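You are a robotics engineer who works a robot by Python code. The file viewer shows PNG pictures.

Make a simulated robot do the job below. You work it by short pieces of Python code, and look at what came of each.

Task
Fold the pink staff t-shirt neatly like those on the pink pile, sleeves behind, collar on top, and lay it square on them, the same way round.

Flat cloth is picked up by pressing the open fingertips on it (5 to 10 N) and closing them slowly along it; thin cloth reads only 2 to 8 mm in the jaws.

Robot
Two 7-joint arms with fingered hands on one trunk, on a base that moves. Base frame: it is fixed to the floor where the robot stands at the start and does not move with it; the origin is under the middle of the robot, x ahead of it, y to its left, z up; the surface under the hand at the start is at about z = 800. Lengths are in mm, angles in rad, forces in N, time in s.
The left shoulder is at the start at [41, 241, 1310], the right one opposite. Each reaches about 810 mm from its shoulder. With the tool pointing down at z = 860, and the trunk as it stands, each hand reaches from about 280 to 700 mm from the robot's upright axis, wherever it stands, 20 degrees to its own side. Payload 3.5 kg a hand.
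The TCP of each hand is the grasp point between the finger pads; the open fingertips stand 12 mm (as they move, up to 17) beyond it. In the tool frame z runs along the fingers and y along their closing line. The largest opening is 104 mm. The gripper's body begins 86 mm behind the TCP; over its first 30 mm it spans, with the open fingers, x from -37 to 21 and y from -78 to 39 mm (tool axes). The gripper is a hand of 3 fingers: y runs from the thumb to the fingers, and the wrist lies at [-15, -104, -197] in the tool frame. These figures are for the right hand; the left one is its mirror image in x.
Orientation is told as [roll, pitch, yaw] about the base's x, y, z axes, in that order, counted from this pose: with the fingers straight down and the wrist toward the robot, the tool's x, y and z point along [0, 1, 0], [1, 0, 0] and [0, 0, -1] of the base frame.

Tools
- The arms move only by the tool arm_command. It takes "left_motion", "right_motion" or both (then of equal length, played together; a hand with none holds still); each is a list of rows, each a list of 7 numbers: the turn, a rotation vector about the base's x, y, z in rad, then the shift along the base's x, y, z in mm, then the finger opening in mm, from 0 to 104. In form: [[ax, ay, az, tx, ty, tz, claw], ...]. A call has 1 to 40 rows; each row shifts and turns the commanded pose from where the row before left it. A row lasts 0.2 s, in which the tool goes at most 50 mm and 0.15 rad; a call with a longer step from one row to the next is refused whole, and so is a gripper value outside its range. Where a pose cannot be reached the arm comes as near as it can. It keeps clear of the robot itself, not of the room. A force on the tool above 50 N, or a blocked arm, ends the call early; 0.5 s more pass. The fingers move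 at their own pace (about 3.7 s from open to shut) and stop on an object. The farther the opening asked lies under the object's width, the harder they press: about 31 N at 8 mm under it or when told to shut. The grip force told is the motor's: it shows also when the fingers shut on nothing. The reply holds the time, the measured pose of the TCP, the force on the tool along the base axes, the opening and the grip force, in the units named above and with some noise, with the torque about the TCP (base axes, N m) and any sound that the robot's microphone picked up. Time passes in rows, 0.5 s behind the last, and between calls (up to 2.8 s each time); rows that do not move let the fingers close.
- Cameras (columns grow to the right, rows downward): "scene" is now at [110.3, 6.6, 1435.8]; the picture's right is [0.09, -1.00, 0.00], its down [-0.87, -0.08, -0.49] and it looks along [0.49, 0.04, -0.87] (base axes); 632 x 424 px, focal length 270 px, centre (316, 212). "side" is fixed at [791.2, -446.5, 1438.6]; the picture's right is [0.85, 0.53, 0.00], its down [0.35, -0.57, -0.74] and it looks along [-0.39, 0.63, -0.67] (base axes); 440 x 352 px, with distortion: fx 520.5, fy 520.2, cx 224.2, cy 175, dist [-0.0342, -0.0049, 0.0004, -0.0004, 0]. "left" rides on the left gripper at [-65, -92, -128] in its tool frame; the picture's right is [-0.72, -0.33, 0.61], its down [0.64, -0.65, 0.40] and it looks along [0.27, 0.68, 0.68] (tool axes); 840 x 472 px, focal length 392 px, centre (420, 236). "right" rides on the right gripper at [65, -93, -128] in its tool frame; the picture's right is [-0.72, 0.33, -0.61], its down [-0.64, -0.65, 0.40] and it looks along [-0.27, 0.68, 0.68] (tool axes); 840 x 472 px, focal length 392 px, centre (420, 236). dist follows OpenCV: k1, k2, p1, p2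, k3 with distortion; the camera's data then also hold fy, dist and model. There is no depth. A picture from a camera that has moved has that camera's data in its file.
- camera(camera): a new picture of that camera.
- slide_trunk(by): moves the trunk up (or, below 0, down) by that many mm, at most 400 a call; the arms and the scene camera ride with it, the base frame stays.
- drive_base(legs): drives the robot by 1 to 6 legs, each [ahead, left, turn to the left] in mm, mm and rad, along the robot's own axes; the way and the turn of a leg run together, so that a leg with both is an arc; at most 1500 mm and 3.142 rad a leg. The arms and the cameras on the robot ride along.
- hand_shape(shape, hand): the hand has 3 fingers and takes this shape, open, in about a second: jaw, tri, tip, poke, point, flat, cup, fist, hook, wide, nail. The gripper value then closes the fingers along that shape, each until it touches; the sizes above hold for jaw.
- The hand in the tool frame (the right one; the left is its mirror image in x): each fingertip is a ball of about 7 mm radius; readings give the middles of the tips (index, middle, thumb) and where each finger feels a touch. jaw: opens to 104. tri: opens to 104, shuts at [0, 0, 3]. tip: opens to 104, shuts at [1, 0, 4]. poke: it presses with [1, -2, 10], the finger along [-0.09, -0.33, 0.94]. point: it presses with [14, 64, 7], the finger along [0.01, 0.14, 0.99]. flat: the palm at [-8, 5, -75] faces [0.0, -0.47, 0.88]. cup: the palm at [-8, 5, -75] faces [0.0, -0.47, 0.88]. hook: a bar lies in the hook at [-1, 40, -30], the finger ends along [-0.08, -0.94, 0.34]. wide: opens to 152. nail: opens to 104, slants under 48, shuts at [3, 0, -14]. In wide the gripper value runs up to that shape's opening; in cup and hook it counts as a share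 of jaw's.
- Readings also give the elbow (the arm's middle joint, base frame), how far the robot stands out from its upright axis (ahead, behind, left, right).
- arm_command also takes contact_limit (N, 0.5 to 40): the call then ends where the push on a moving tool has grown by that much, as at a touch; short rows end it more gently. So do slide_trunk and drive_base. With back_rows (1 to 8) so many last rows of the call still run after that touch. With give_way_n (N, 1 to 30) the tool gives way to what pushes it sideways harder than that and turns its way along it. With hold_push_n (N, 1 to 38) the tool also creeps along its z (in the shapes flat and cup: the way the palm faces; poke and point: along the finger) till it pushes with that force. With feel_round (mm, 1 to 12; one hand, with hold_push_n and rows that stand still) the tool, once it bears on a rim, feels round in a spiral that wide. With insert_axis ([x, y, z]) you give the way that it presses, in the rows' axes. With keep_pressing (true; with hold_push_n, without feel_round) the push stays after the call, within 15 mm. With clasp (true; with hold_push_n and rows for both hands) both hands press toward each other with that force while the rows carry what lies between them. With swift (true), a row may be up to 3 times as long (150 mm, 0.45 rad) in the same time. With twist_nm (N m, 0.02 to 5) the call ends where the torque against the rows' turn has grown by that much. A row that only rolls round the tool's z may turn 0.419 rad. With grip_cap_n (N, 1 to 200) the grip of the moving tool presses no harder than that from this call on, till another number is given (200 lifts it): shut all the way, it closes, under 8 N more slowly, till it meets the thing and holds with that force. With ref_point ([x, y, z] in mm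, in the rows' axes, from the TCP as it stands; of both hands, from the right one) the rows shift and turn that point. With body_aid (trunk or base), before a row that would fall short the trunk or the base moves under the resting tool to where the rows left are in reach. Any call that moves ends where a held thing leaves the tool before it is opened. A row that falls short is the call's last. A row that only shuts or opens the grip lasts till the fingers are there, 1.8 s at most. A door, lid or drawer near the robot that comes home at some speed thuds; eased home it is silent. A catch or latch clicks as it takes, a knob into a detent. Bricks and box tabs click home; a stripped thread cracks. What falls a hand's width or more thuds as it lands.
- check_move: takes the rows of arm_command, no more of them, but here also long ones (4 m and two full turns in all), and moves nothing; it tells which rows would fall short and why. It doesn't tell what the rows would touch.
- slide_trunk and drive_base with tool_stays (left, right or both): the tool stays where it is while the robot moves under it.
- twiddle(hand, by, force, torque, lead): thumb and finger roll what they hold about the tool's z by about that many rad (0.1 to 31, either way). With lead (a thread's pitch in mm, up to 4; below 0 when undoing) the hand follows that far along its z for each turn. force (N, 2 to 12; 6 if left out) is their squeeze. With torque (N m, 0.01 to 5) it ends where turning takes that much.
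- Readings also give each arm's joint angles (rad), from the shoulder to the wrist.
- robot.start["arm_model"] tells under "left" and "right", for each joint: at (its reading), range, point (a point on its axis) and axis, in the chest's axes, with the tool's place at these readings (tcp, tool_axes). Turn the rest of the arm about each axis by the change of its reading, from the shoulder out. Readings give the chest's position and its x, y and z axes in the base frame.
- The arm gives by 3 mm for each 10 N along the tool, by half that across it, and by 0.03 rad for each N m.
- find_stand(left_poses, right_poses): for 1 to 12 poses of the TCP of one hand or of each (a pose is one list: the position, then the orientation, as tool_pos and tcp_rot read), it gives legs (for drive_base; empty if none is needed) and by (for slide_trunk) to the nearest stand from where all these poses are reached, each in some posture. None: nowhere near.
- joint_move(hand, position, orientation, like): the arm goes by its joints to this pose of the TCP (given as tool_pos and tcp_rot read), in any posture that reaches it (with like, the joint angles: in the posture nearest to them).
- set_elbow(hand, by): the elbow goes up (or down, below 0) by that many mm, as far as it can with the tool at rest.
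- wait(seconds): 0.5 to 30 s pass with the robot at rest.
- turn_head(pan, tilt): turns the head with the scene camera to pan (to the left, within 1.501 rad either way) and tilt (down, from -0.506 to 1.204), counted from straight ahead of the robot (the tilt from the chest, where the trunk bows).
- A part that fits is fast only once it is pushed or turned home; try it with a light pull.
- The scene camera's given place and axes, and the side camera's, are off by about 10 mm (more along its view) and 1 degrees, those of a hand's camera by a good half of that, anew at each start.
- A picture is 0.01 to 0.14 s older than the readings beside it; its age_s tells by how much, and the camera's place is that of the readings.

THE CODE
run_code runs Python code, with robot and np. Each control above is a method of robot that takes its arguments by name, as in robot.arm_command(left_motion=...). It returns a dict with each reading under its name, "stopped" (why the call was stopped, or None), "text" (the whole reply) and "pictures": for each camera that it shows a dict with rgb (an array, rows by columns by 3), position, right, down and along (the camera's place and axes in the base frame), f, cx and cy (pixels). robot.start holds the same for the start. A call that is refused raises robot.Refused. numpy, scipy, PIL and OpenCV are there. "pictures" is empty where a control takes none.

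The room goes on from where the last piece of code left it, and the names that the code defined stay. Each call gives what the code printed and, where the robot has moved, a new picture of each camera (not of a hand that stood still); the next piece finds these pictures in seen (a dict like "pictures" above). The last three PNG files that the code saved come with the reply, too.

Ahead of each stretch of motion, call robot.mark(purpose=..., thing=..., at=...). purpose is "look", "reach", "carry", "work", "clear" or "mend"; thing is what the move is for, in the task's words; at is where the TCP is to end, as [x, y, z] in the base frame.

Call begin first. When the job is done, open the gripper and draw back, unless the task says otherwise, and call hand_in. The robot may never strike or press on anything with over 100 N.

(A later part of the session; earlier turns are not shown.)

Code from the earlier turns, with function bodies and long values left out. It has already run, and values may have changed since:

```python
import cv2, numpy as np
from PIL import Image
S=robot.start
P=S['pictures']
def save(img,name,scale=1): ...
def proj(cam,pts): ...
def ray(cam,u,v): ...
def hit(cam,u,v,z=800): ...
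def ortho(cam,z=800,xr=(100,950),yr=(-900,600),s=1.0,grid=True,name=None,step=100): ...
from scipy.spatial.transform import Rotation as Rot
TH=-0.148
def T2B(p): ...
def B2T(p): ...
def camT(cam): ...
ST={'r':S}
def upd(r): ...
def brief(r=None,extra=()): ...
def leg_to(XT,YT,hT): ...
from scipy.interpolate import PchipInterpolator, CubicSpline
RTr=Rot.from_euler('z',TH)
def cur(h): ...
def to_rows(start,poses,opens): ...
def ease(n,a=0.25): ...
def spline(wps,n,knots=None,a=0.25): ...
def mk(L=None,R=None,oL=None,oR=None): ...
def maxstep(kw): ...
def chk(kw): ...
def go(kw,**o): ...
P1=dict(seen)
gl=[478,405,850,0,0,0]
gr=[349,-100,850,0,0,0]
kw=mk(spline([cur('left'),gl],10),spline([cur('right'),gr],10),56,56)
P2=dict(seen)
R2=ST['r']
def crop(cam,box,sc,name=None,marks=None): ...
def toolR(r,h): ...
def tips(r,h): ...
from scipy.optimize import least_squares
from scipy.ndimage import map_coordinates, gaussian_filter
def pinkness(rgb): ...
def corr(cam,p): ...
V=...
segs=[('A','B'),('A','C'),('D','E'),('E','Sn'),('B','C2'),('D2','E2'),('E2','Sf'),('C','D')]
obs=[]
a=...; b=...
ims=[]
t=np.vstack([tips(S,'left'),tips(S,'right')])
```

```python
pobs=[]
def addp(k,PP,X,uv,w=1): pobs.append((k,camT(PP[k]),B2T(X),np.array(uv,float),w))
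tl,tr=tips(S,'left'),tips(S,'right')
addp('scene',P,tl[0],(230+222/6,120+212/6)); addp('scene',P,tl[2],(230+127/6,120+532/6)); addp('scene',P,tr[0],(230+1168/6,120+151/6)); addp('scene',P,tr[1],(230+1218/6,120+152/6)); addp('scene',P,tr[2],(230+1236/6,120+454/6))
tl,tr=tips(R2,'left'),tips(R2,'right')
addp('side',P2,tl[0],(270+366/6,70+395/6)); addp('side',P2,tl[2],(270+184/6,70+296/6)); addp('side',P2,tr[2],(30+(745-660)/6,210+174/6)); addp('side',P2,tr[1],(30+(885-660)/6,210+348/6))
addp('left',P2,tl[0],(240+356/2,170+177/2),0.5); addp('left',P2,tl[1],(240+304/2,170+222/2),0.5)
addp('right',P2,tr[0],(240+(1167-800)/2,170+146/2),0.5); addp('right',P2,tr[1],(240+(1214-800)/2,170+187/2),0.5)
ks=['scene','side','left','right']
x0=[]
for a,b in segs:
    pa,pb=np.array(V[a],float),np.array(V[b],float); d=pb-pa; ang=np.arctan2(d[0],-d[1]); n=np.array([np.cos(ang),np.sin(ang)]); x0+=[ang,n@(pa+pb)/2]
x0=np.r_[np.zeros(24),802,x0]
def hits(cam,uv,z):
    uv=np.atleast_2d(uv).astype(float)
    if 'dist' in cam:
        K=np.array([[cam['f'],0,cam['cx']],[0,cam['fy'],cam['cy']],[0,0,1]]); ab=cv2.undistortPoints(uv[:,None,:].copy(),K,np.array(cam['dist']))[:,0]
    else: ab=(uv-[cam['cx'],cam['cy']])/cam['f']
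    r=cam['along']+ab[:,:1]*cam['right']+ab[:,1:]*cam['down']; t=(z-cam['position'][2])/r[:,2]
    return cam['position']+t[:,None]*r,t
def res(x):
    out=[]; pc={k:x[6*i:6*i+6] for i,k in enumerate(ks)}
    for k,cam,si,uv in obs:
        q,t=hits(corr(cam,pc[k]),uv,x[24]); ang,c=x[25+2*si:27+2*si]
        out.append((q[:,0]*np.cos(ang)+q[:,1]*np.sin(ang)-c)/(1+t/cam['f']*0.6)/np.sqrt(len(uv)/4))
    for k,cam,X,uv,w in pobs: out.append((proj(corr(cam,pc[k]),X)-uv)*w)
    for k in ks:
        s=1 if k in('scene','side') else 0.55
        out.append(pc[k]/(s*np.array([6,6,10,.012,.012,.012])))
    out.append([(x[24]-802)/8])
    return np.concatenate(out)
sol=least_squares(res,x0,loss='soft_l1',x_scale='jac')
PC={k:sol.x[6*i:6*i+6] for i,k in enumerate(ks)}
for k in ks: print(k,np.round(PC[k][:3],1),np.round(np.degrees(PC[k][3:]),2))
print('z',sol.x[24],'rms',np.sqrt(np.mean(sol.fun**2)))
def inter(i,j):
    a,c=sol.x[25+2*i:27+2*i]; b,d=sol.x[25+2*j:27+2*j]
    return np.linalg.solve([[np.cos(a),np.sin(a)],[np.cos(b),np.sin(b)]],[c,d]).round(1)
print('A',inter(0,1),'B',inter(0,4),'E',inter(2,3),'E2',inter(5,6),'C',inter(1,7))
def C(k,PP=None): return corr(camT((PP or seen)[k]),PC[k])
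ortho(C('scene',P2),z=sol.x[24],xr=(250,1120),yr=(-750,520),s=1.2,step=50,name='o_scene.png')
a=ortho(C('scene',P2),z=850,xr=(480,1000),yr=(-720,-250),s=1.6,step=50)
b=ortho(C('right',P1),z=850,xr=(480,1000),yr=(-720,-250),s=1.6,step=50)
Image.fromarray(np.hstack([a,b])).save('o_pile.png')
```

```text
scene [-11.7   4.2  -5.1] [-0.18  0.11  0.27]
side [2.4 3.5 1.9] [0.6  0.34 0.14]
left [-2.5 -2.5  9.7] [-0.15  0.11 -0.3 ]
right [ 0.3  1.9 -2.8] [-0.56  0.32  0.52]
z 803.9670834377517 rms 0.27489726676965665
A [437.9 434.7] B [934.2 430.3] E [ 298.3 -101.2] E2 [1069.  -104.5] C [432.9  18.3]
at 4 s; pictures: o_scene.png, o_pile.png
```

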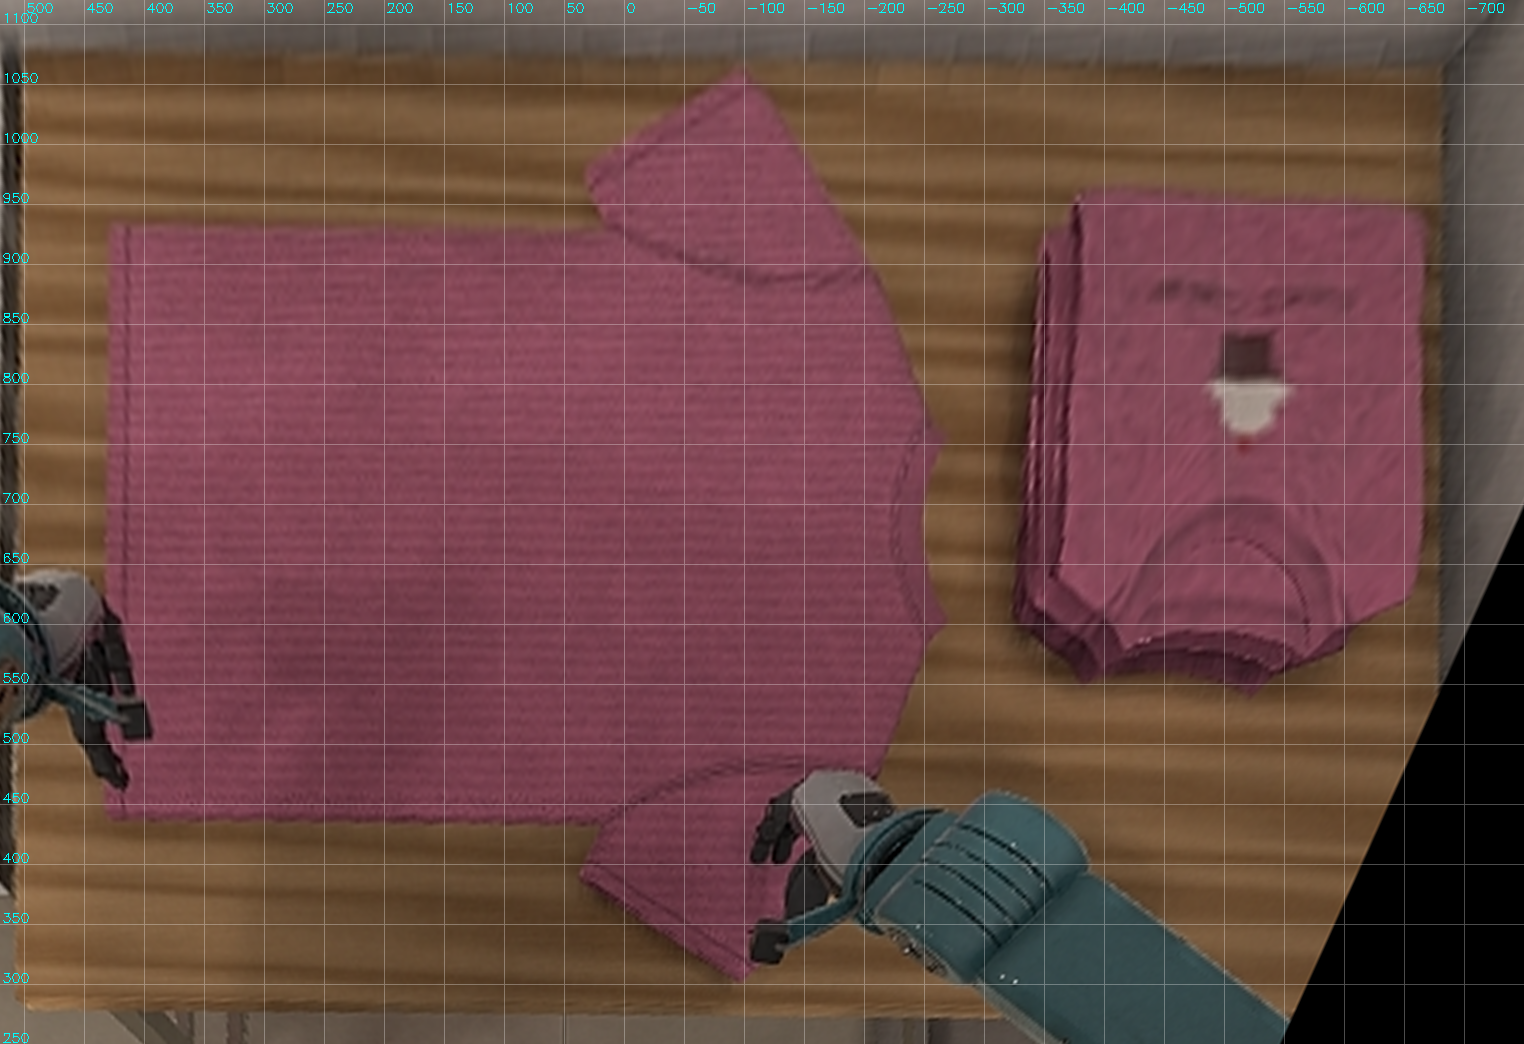

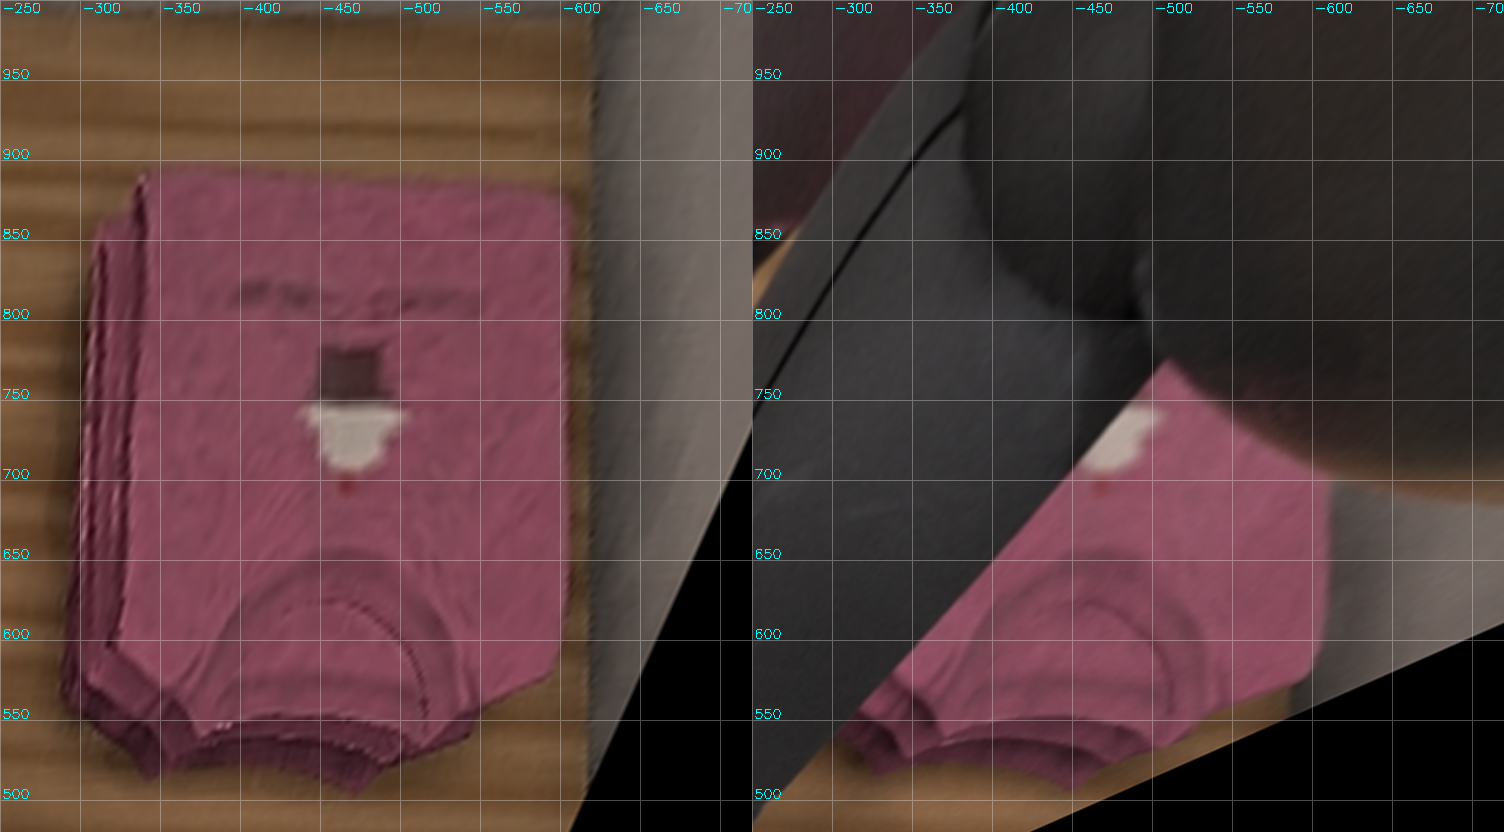

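```python
robot.mark(purpose='reach',thing='pink staff t-shirt',at=list(T2B([349,-100,812])))
kw=mk(spline([cur('left'),[482,408,821,0,0,0]],3),spline([cur('right'),[349,-99,821,0,0,0]],3),56,56)
go(kw)
rows=[[0,0,0,0,0,0,56]]*5+[[0,0,0,0,0,0,o] for o in (51,46,41,36,31,26,21,16,11,5,0,0)]
r=go(dict(left_motion=rows,right_motion=rows),hold_push_n=7)
print(r['text'])
```

```text
t 5.3 stopped None
left T [481.6 407.2 820.4] rot [ 0.    -0.002 -0.002] F [0.1, 0.5, 0.4] open 55.3 grip 0.0 elbowT [ 132.  533. 1095.]
right T [348.4 -98.4 821.1] rot [ 0.002  0.002 -0.002] F [-0.3, 1.2, 0.1] open 55.3 grip 0.1 elbowT [  38. -289. 1091.]
baseT [-69.1 154.5] 0.005 chest [ -48.  151. 1311.]
t 12.2 stopped None
left T [482.7 406.9 811.9] rot [-0.003 -0.005 -0.004] F [0.0, -1.5, 7.4] open 9.7 grip 31.1 elbowT [ 133.  527. 1093.]
right T [349.3 -98.3 812.3] rot [ 0.004 -0.004  0.   ] F [-0.8, 0.8, 7.8] open 6.0 grip 30.6 elbowT [  37. -285. 1087.]
baseT [-69.1 154.5] 0.005 chest [ -49.  151. 1311.]
t: 12.2
left_tool_pos: [537.4, 331.3, 811.9]
left_tcp_rot: [-0.003, -0.005, -0.152]
left_contact_force: [0.0, -1.5, 7.4]
left_mean force: [0.1, 0.1, 6.13]
left_wrist_torque: [-0.01, -0.02, -0.01]
left_opening: 9.7
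left_gripper_force: 31.1
left_shape: jaw
left_fingertips: [[-6.8, 10.6, 2.4], [10.9, 11.0, 3.1], [-2.1, -4.5, 0.1]]
left_joint angles: [0.639, 0.536, -0.892, 1.223, 0.391, -0.78, 0.686]
left_elbow: [209.0, 502.0, 1093.0]
right_tool_pos: [331.0, -148.7, 812.3]
right_tcp_rot: [0.004, -0.004, -0.148]
right_contact_force: [-0.8, 0.8, 7.8]
right_mean force: [0.0, 0.31, 6.22]
right_wrist_torque: [-0.05, -0.17, -0.02]
right_opening: 6.0
right_gripper_force: 30.6
right_shape: jaw
right_fingertips: [[6.2, 10.2, 2.2], [-10.9, 7.3, 2.8], [0.3, -2.8, -0.2]]
right_joint angles: [0.248, 0.773, -0.815, 1.801, 0.131, -0.935, 0.984]
right_elbow: [-5.0, -287.0, 1087.0]
left joints allow a turn about the tool's z of: [0.524, -1.396]
right joints allow a turn about the tool's z of: [3.142, -0.698]
trunk travel left (down, up): [-405.0, 349.0]
robot x, y, heading: [-45.6, 163.0, -0.143]
stands out: [600.0, 240.0, 450.0, 510.0]
chest position: [-26.4, 156.8, 1310.8]
chest axes: [[0.9884, -0.1407, -0.0581], [0.1409, 0.99, 0.0001], [0.0575, -0.0083, 0.9983]]
head pan, tilt: [0.091, 1.059]
at 12 s; pictures: scene, right, left, side
```

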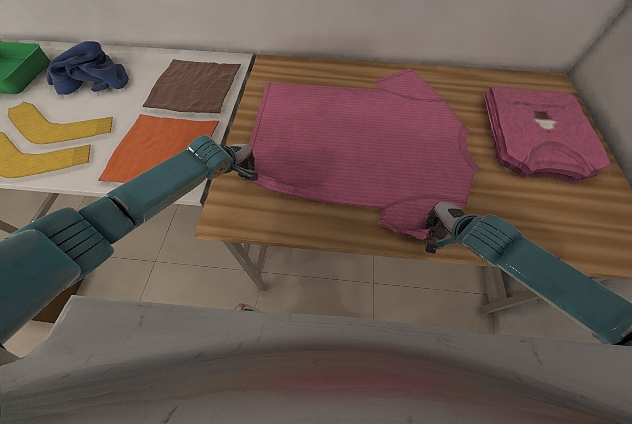

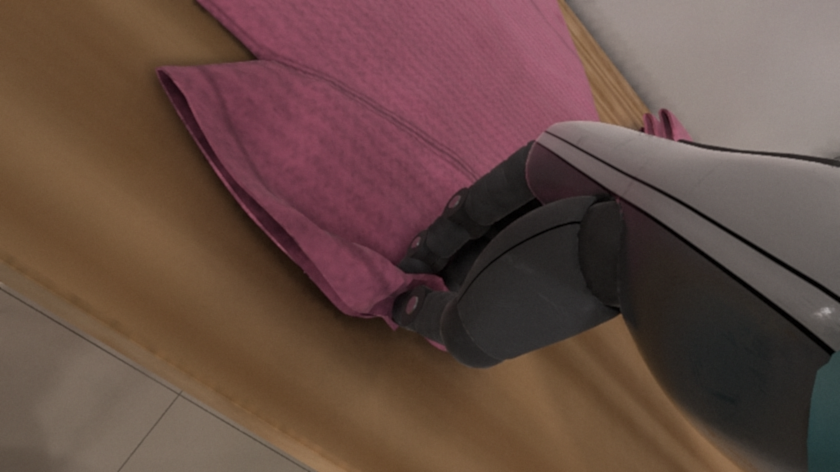

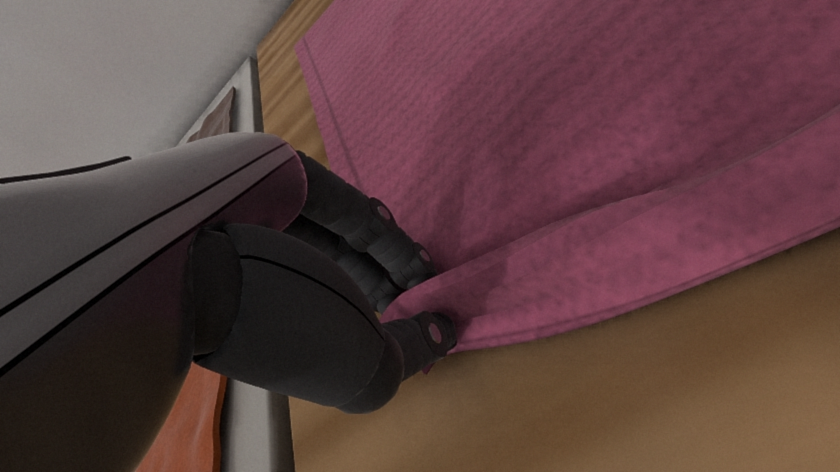

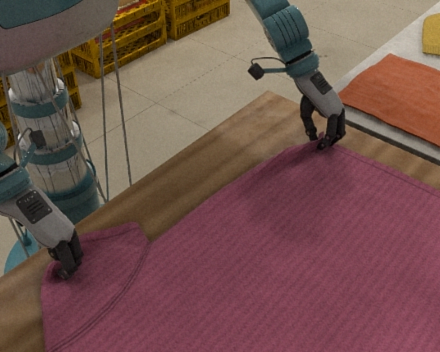

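```python
P3=dict(seen)
l0,r0=cur('left'),cur('right'); l0[3:]=0; r0[3:]=0
def off(p,dx=0,dy=0,dz=0): return np.array(p)+[dx,dy,dz,0,0,0]
n=11
kw=mk(spline([l0,off(l0,-20,0,16),off(l0,-70,0,25),off(l0,-190,0,28)],n),spline([r0,off(r0,-20,0,16),off(r0,-70,0,25),off(r0,-190,0,28)],n),0,0)
if chk(kw):
    robot.mark(purpose='work',thing='pink staff t-shirt',at=list(T2B(off(r0,-190,0,28)[:3])))
    r=go(kw)
```

```text
{'left_motion': (np.float64(24.2), np.float64(0.007), 11), 'right_motion': (np.float64(24.2), np.float64(0.006), 11)} every row is in reach
t 15.2 stopped None
left T [291.8 408.4 836.7] rot [0.004 0.009 0.005] F [0.5, -0.5, -0.2] open 4.3 grip 30.7 elbowT [1.000e+00 6.170e+02 1.109e+03]
right T [158.5 -98.6 837.9] rot [-0.005  0.002  0.   ] F [0.9, 1.4, 0.4] open 3.9 grip 31.1 elbowT [ -72. -337. 1143.]
baseT [-69.1 154.5] 0.005 chest [ -48.  151. 1311.]
at 15 s; pictures: scene, right, left, side
```

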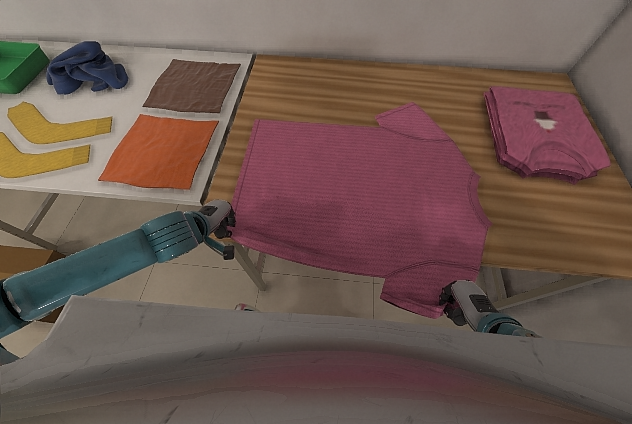

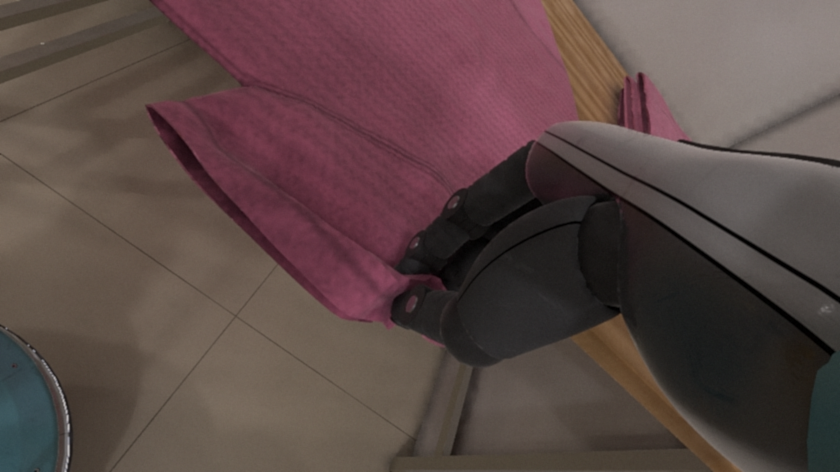

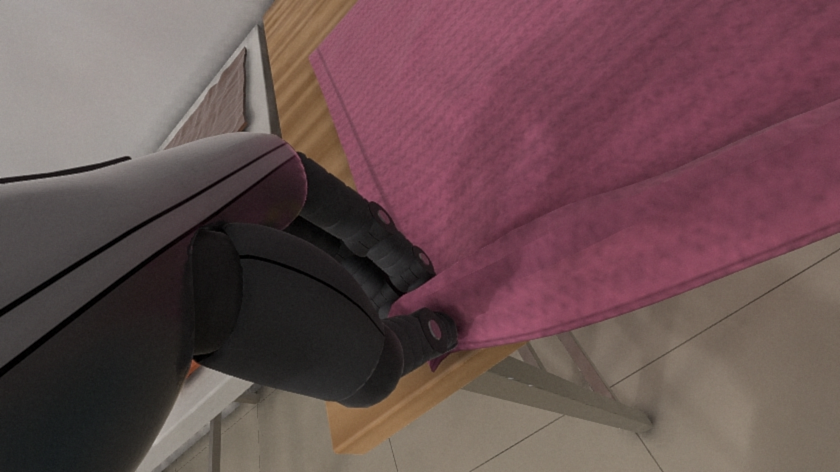

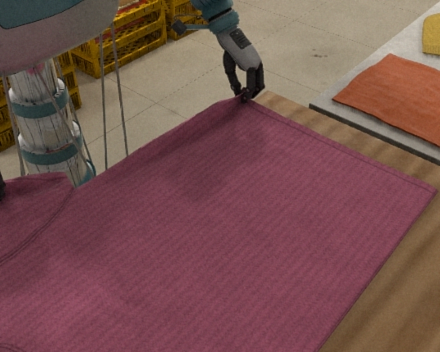

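```python
P4=dict(seen)
ortho(C('scene'),z=803,xr=(80,950),yr=(-400,520),s=1.3,step=50,name='o_scene.png')
ortho(C('side'),z=803,xr=(80,950),yr=(-400,520),s=1.0,step=50,name='o_side.png')
print(ST['r']['left_fingertips'],ST['r']['right_fingertips'])
```

```text
[[-6.3, 11.0, 4.1], [10.7, 6.5, 1.8], [-2.1, -4.3, 0.9]] [[7.2, 10.0, 4.2], [-11.8, 7.2, 2.3], [0.7, -3.7, 0.7]]
at 15 s; pictures: o_scene.png, o_side.png
```

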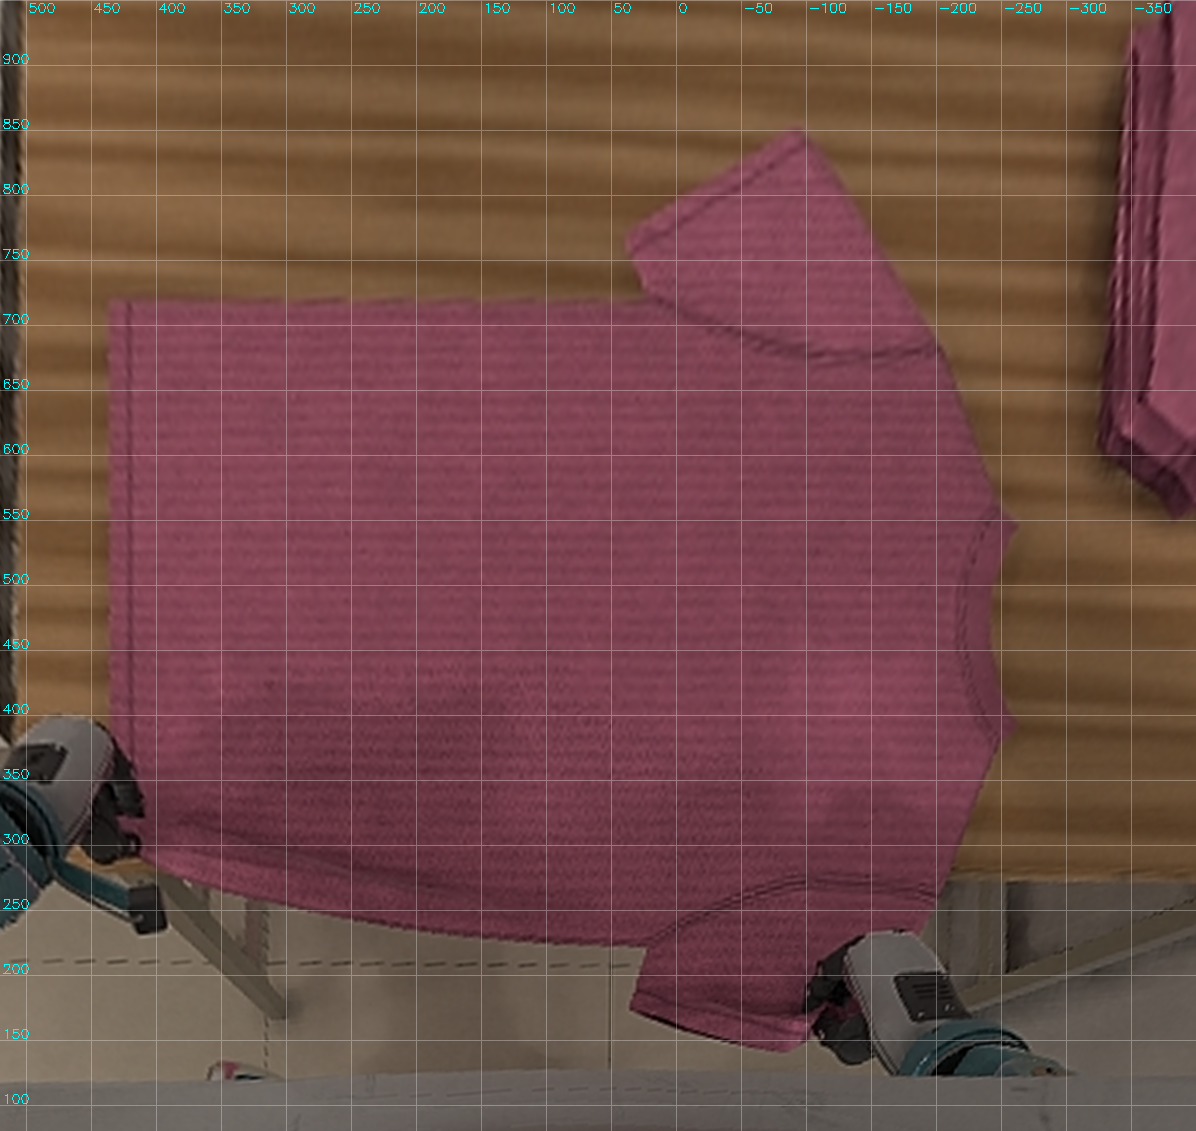

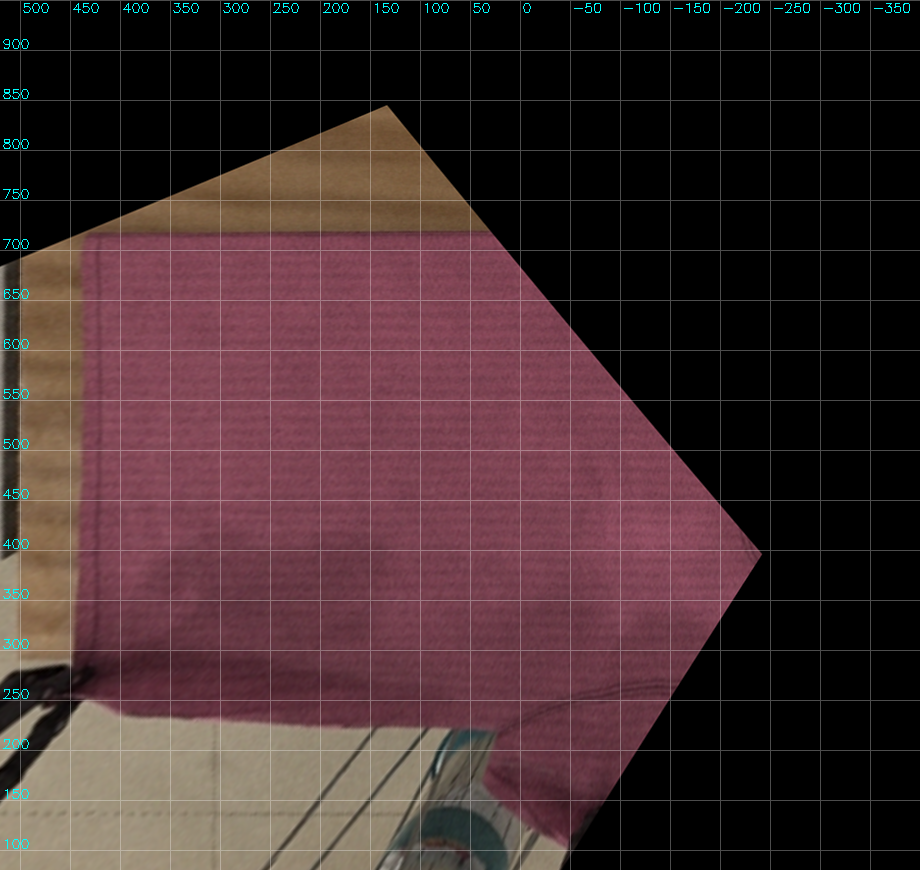

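```python
l0,r0=cur('left'),cur('right')
n=16; kn=[0,0.25,0.5,0.75,1]
L=spline([l0,[316,409,856,0,0.05,0],[342,409,868,0,0.2,0],[364,409,856,0,0.35,0],[369,409,829,0,0.4,0]],n,kn)
R=spline([r0,[235,-98,915,0,0,0],[335,-98,968,0,0.1,0],[440,-98,918,0,0.22,0],[500,-98,831,0,0.25,0]],n,kn)
kw=mk(L,R,0,0)
if chk(kw):
    robot.mark(purpose='work',thing='pink staff t-shirt',at=list(T2B([500,-98,831])))
    r=go(kw)
    ortho(C('scene',{'scene':robot.camera(camera='scene')['pictures']['scene']}),z=806,xr=(200,950),yr=(-400,520),s=1.3,step=50,name='o_scene.png')
```

```text
{'left_motion': (np.float64(10.1), np.float64(0.056), 16), 'right_motion': (np.float64(41.5), np.float64(0.046), 16)} every row is in reach
t 19.2 stopped None
left T [369.4 408.4 828.7] rot [-0.003  0.393  0.   ] F [0.1, 0.2, 1.0] open 3.7 grip 31.5 elbowT [ 111.  564. 1103.]
right T [500.2 -97.7 830. ] rot [0.    0.251 0.   ] F [-0.7, 0.5, 1.5] open 3.9 grip 30.3 elbowT [ 185. -181. 1112.]
baseT [-69.1 154.5] 0.005 chest [ -48.  151. 1311.]
at 19 s; pictures: scene, right, left, side, o_scene.png
```

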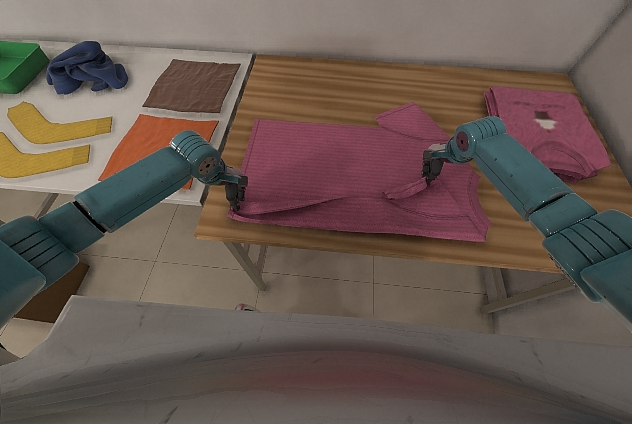

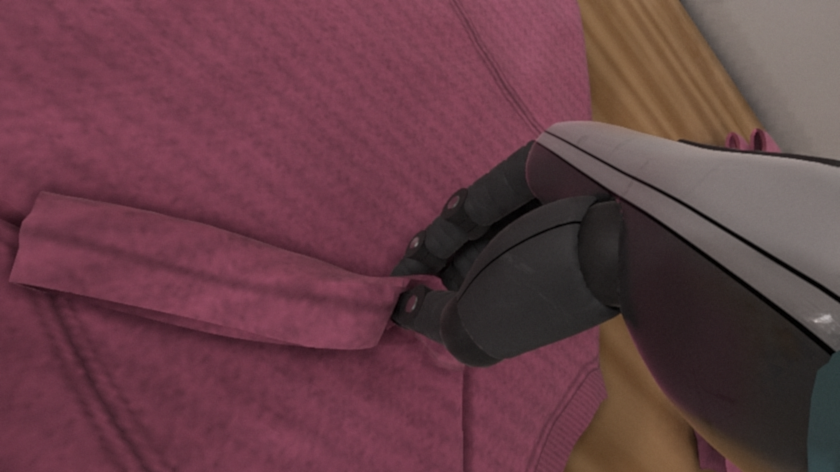

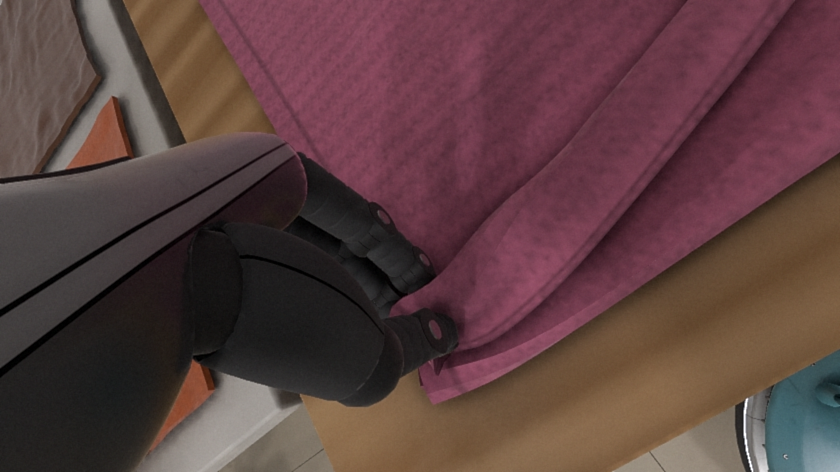

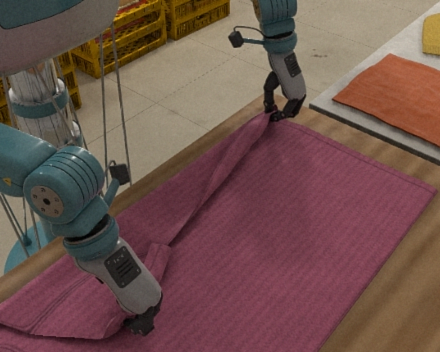

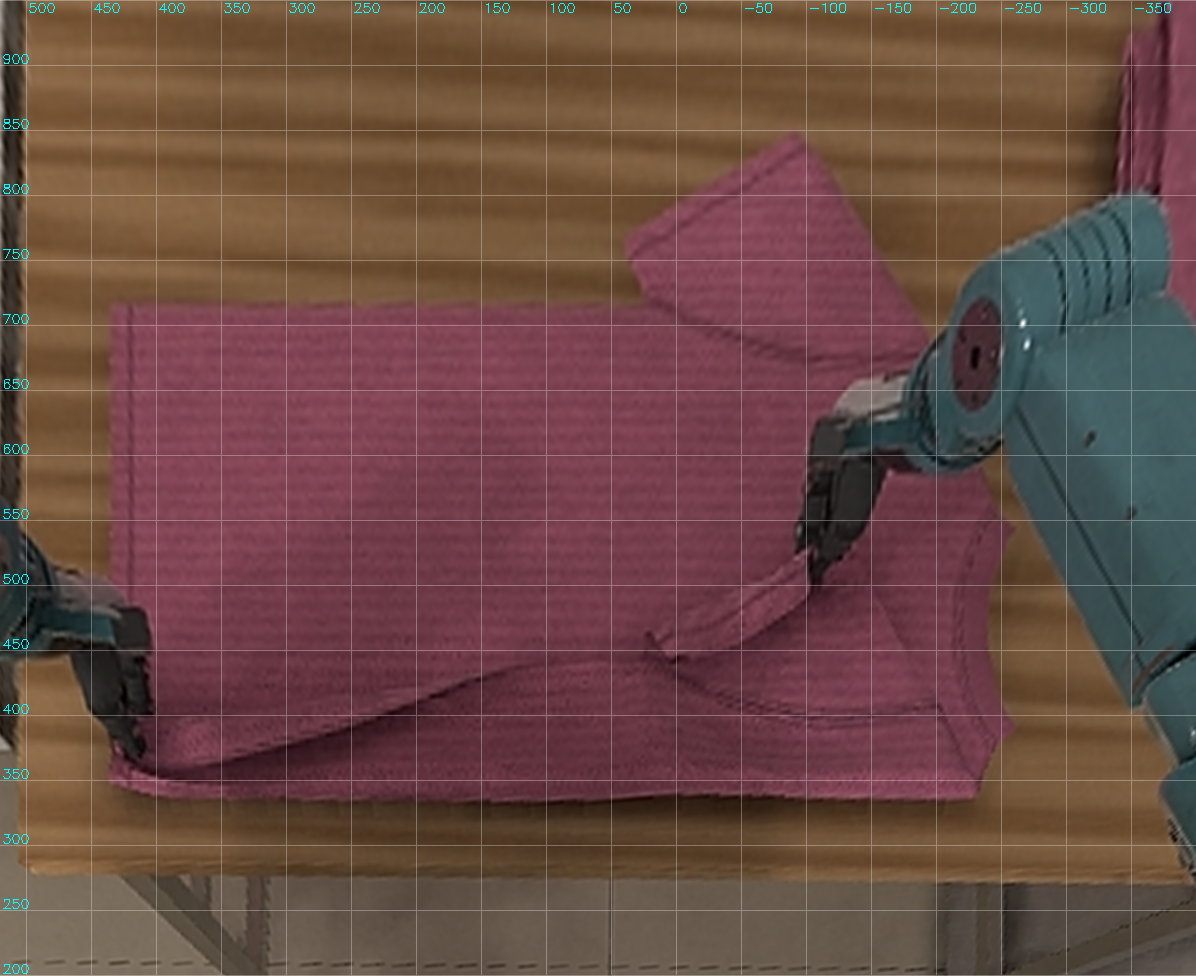

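```python
l0,r0=cur('left'),cur('right')
n=8
L=spline([l0,[378,409,830,0,0.2,0]],n); R=spline([r0,[505,-98,830,0,0.1,0]],n)
kw=mk(L,R,50,56)
robot.mark(purpose='clear',thing='pink staff t-shirt',at=list(T2B([505,-98,830])))
r=go(kw)
def snap(k): return corr(camT(robot.camera(camera=k)['pictures'][k]),PC[k])
im=ortho(snap('scene'),z=806,xr=(200,950),yr=(-400,520),s=1.3,step=50,name='o_scene.png')
```

```text
t 21.1 stopped None
left T [378.  409.1 830.2] rot [0.002 0.202 0.001] F [-0.3, 0.2, 0.1] open 50.0 grip 0.1 elbowT [  87.  576. 1099.]
right T [505.3 -98.5 830.2] rot [0.    0.103 0.   ] F [-0.3, 0.3, 0.3] open 56.6 grip 0.0 elbowT [ 162. -197. 1098.]
baseT [-69.1 154.5] 0.005 chest [ -48.  151. 1310.]
at 21 s; pictures: scene, right, left, side, o_scene.png
```

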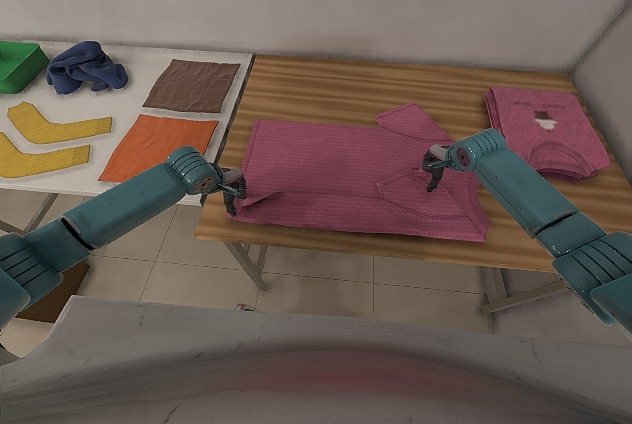

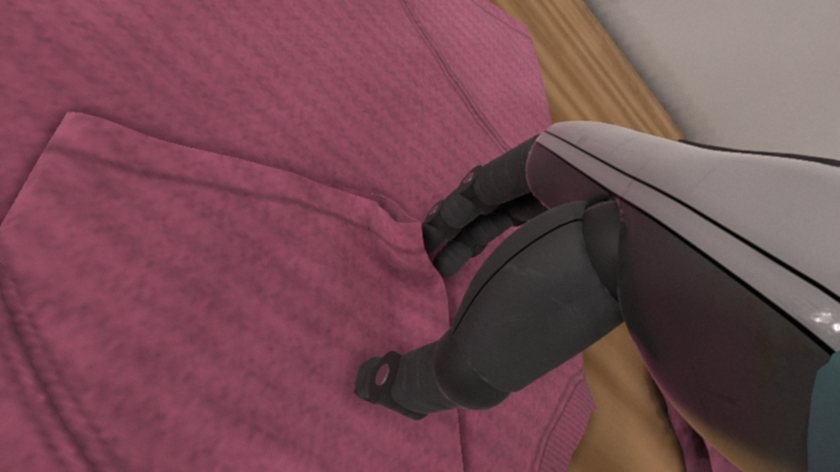

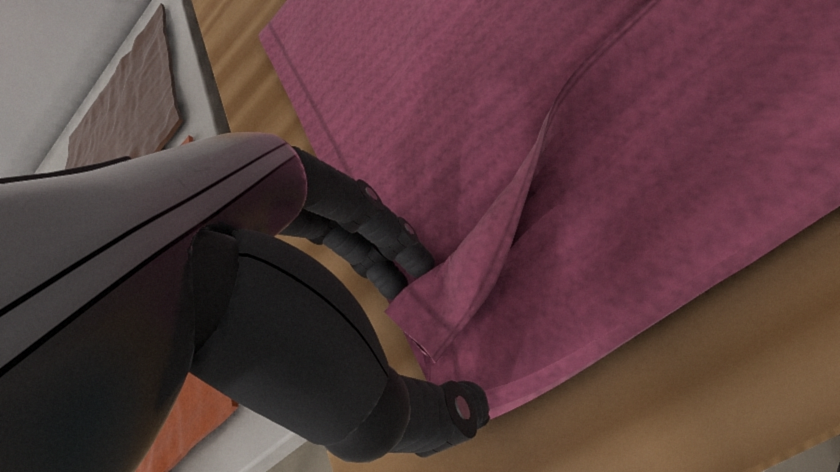

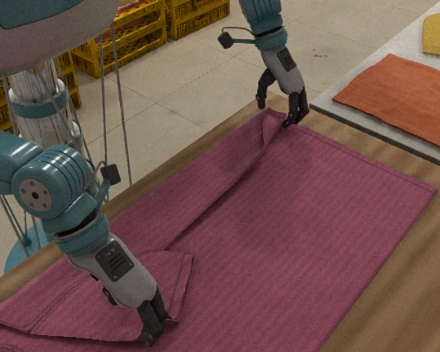

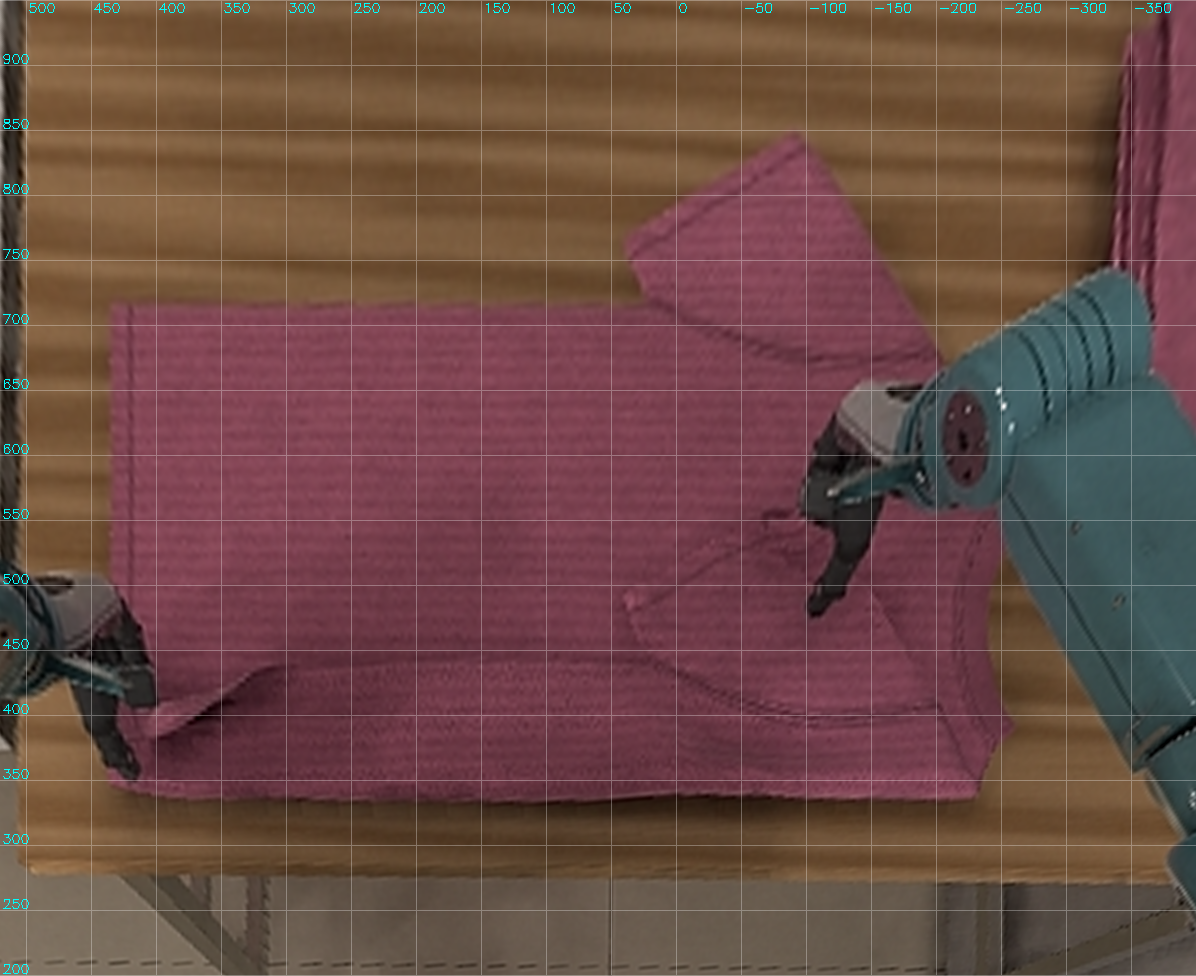

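```python
l0,r0=cur('left'),cur('right')
n=8
L=spline([l0,[430,409,828,0,0.05,0],[465,409,832,0,0,0],[485,409,862,0,0,0]],n,[0,.35,.65,1]); R=spline([r0,[538,-98,831,0,0,0],[562,-97,840,0,0,0],[585,-95,864,0,0,0]],n,[0,.35,.65,1])
kw=mk(L,R,40,40)
if chk(kw):
    robot.mark(purpose='clear',thing='pink staff t-shirt',at=list(T2B([585,-95,864])))
    r=go(kw)
    im=ortho(snap('scene'),z=806,xr=(200,950),yr=(-400,520),s=1.3,step=50,name='o_scene.png')
print(robot.find_stand(left_poses=[list(T2B([683,410,812]))+[0,0,TH]],right_poses=[list(T2B([807,-93,812]))+[0,0,TH]])['text'])
```

```text
{'left_motion': (np.float64(23.5), np.float64(0.064), 8), 'right_motion': (np.float64(15.1), np.float64(0.05), 8)} every row is in reach
t 23.7 stopped None
left T [484.3 409.1 862.1] rot [0.004 0.003 0.001] F [-0.1, -0.3, -0.5] open 40.5 grip 0.1 elbowT [ 131.  543. 1102.]
right T [585.  -95.  863.8] rot [ 0.002 -0.003  0.   ] F [-1.0, 0.0, -0.1] open 39.0 grip 0.1 elbowT [ 213. -151. 1135.]
baseT [-69.1 154.5] 0.005 chest [ -48.  152. 1310.]
legs: [[225.0, 0.0, 0.0]]
by: -200.0
at 24 s; pictures: scene, right, left, side, o_scene.png
```

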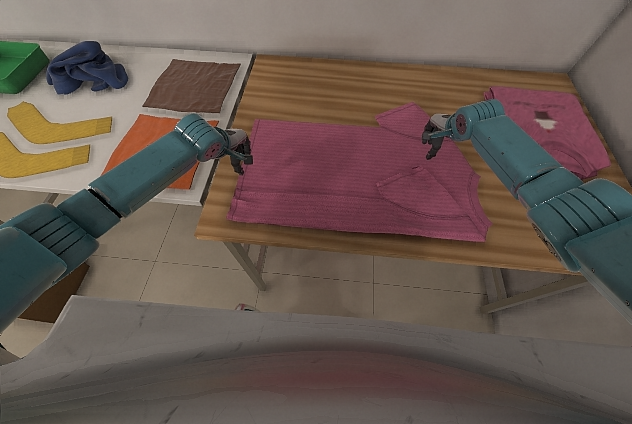

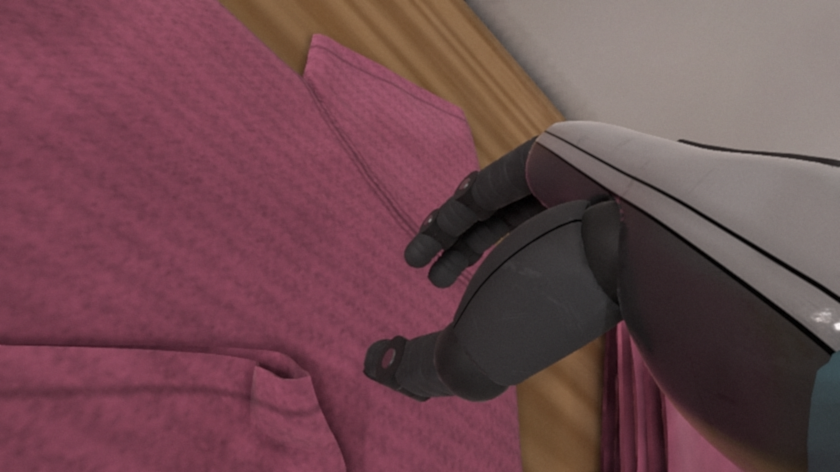

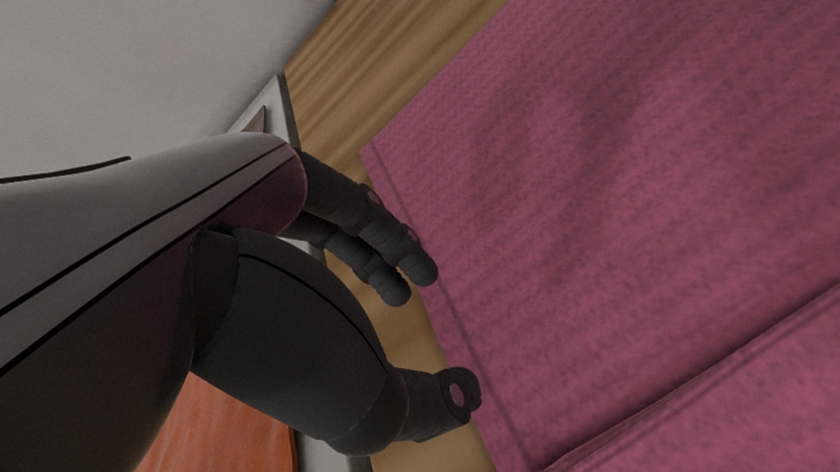

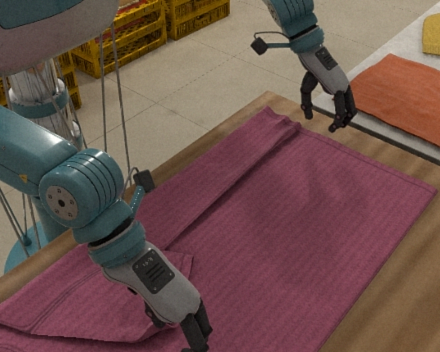

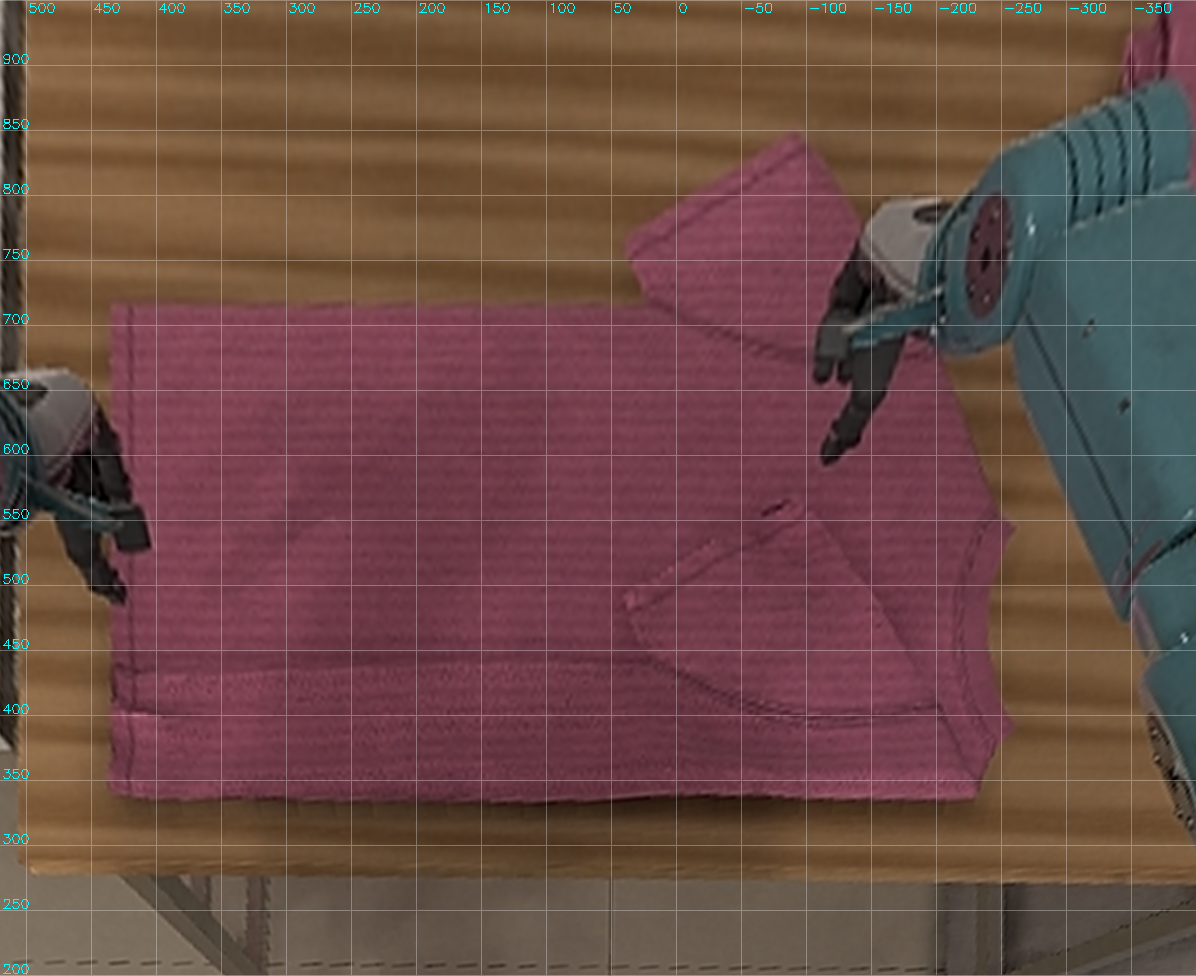

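```python
P5=dict(seen)
robot.mark(purpose='reach',thing='pink staff t-shirt',at=list(T2B([807,-93,812])))
r=upd(robot.drive_base(legs=[leg_to(145,154.5,0.0)])); brief()
if r['stopped'] is None:
    r=upd(robot.slide_trunk(by=-80,tool_stays='both')); brief(); print(r['chest axes'],r['stands out'])
def tipmarks(h,zc=804,target=None):
    c=snap(h); t=np.array([B2T(q) for q in tips(ST['r'],h)])
    if target is not None: t=t+np.r_[np.array(target[:2])-cur(h)[:2],0]
    t[:,2]=zc
    return crop(c,(140,100,700,472),1.4,marks=proj(c,t))
Image.fromarray(np.hstack([tipmarks('left',target=[682,411]),tipmarks('right',target=[808,-92])])).save('tips.png')
```

```text
t 25.6 stopped None
left T [697.5 407.2 861.3] rot [ 0.004  0.005 -0.002] F [-0.2, 0.0, 0.4] open 40.5 grip 0.0 elbowT [ 345.  543. 1102.]
right T [796.1 -96.8 863.7] rot [ 0.002 -0.005 -0.002] F [0.1, 0.7, 0.3] open 39.0 grip 0.0 elbowT [ 423. -152. 1134.]
baseT [144.8 154.7] 0.003 chest [ 164.  152. 1310.]
t 27.3 stopped None
left T [697.4 407.3 862.6] rot [ 0.004  0.004 -0.002] F [0.1, 0.1, 0.2] open 40.5 grip 0.0 elbowT [ 358.  572. 1041.]
right T [795.9 -97.1 864.8] rot [ 0.002 -0.005 -0.004] F [-0.7, 0.2, 0.2] open 39.0 grip 0.1 elbowT [ 424. -199. 1053.]
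baseT [145.3 154.7] 0.003 chest [ 182.  152. 1230.]
[[0.9836, -0.1435, -0.1091], [0.1443, 0.9895, 0.0001], [0.1079, -0.0158, 0.994]] [720.0, 240.0, 500.0, 430.0]
at 27 s; pictures: scene, right, left, side, tips.png
```

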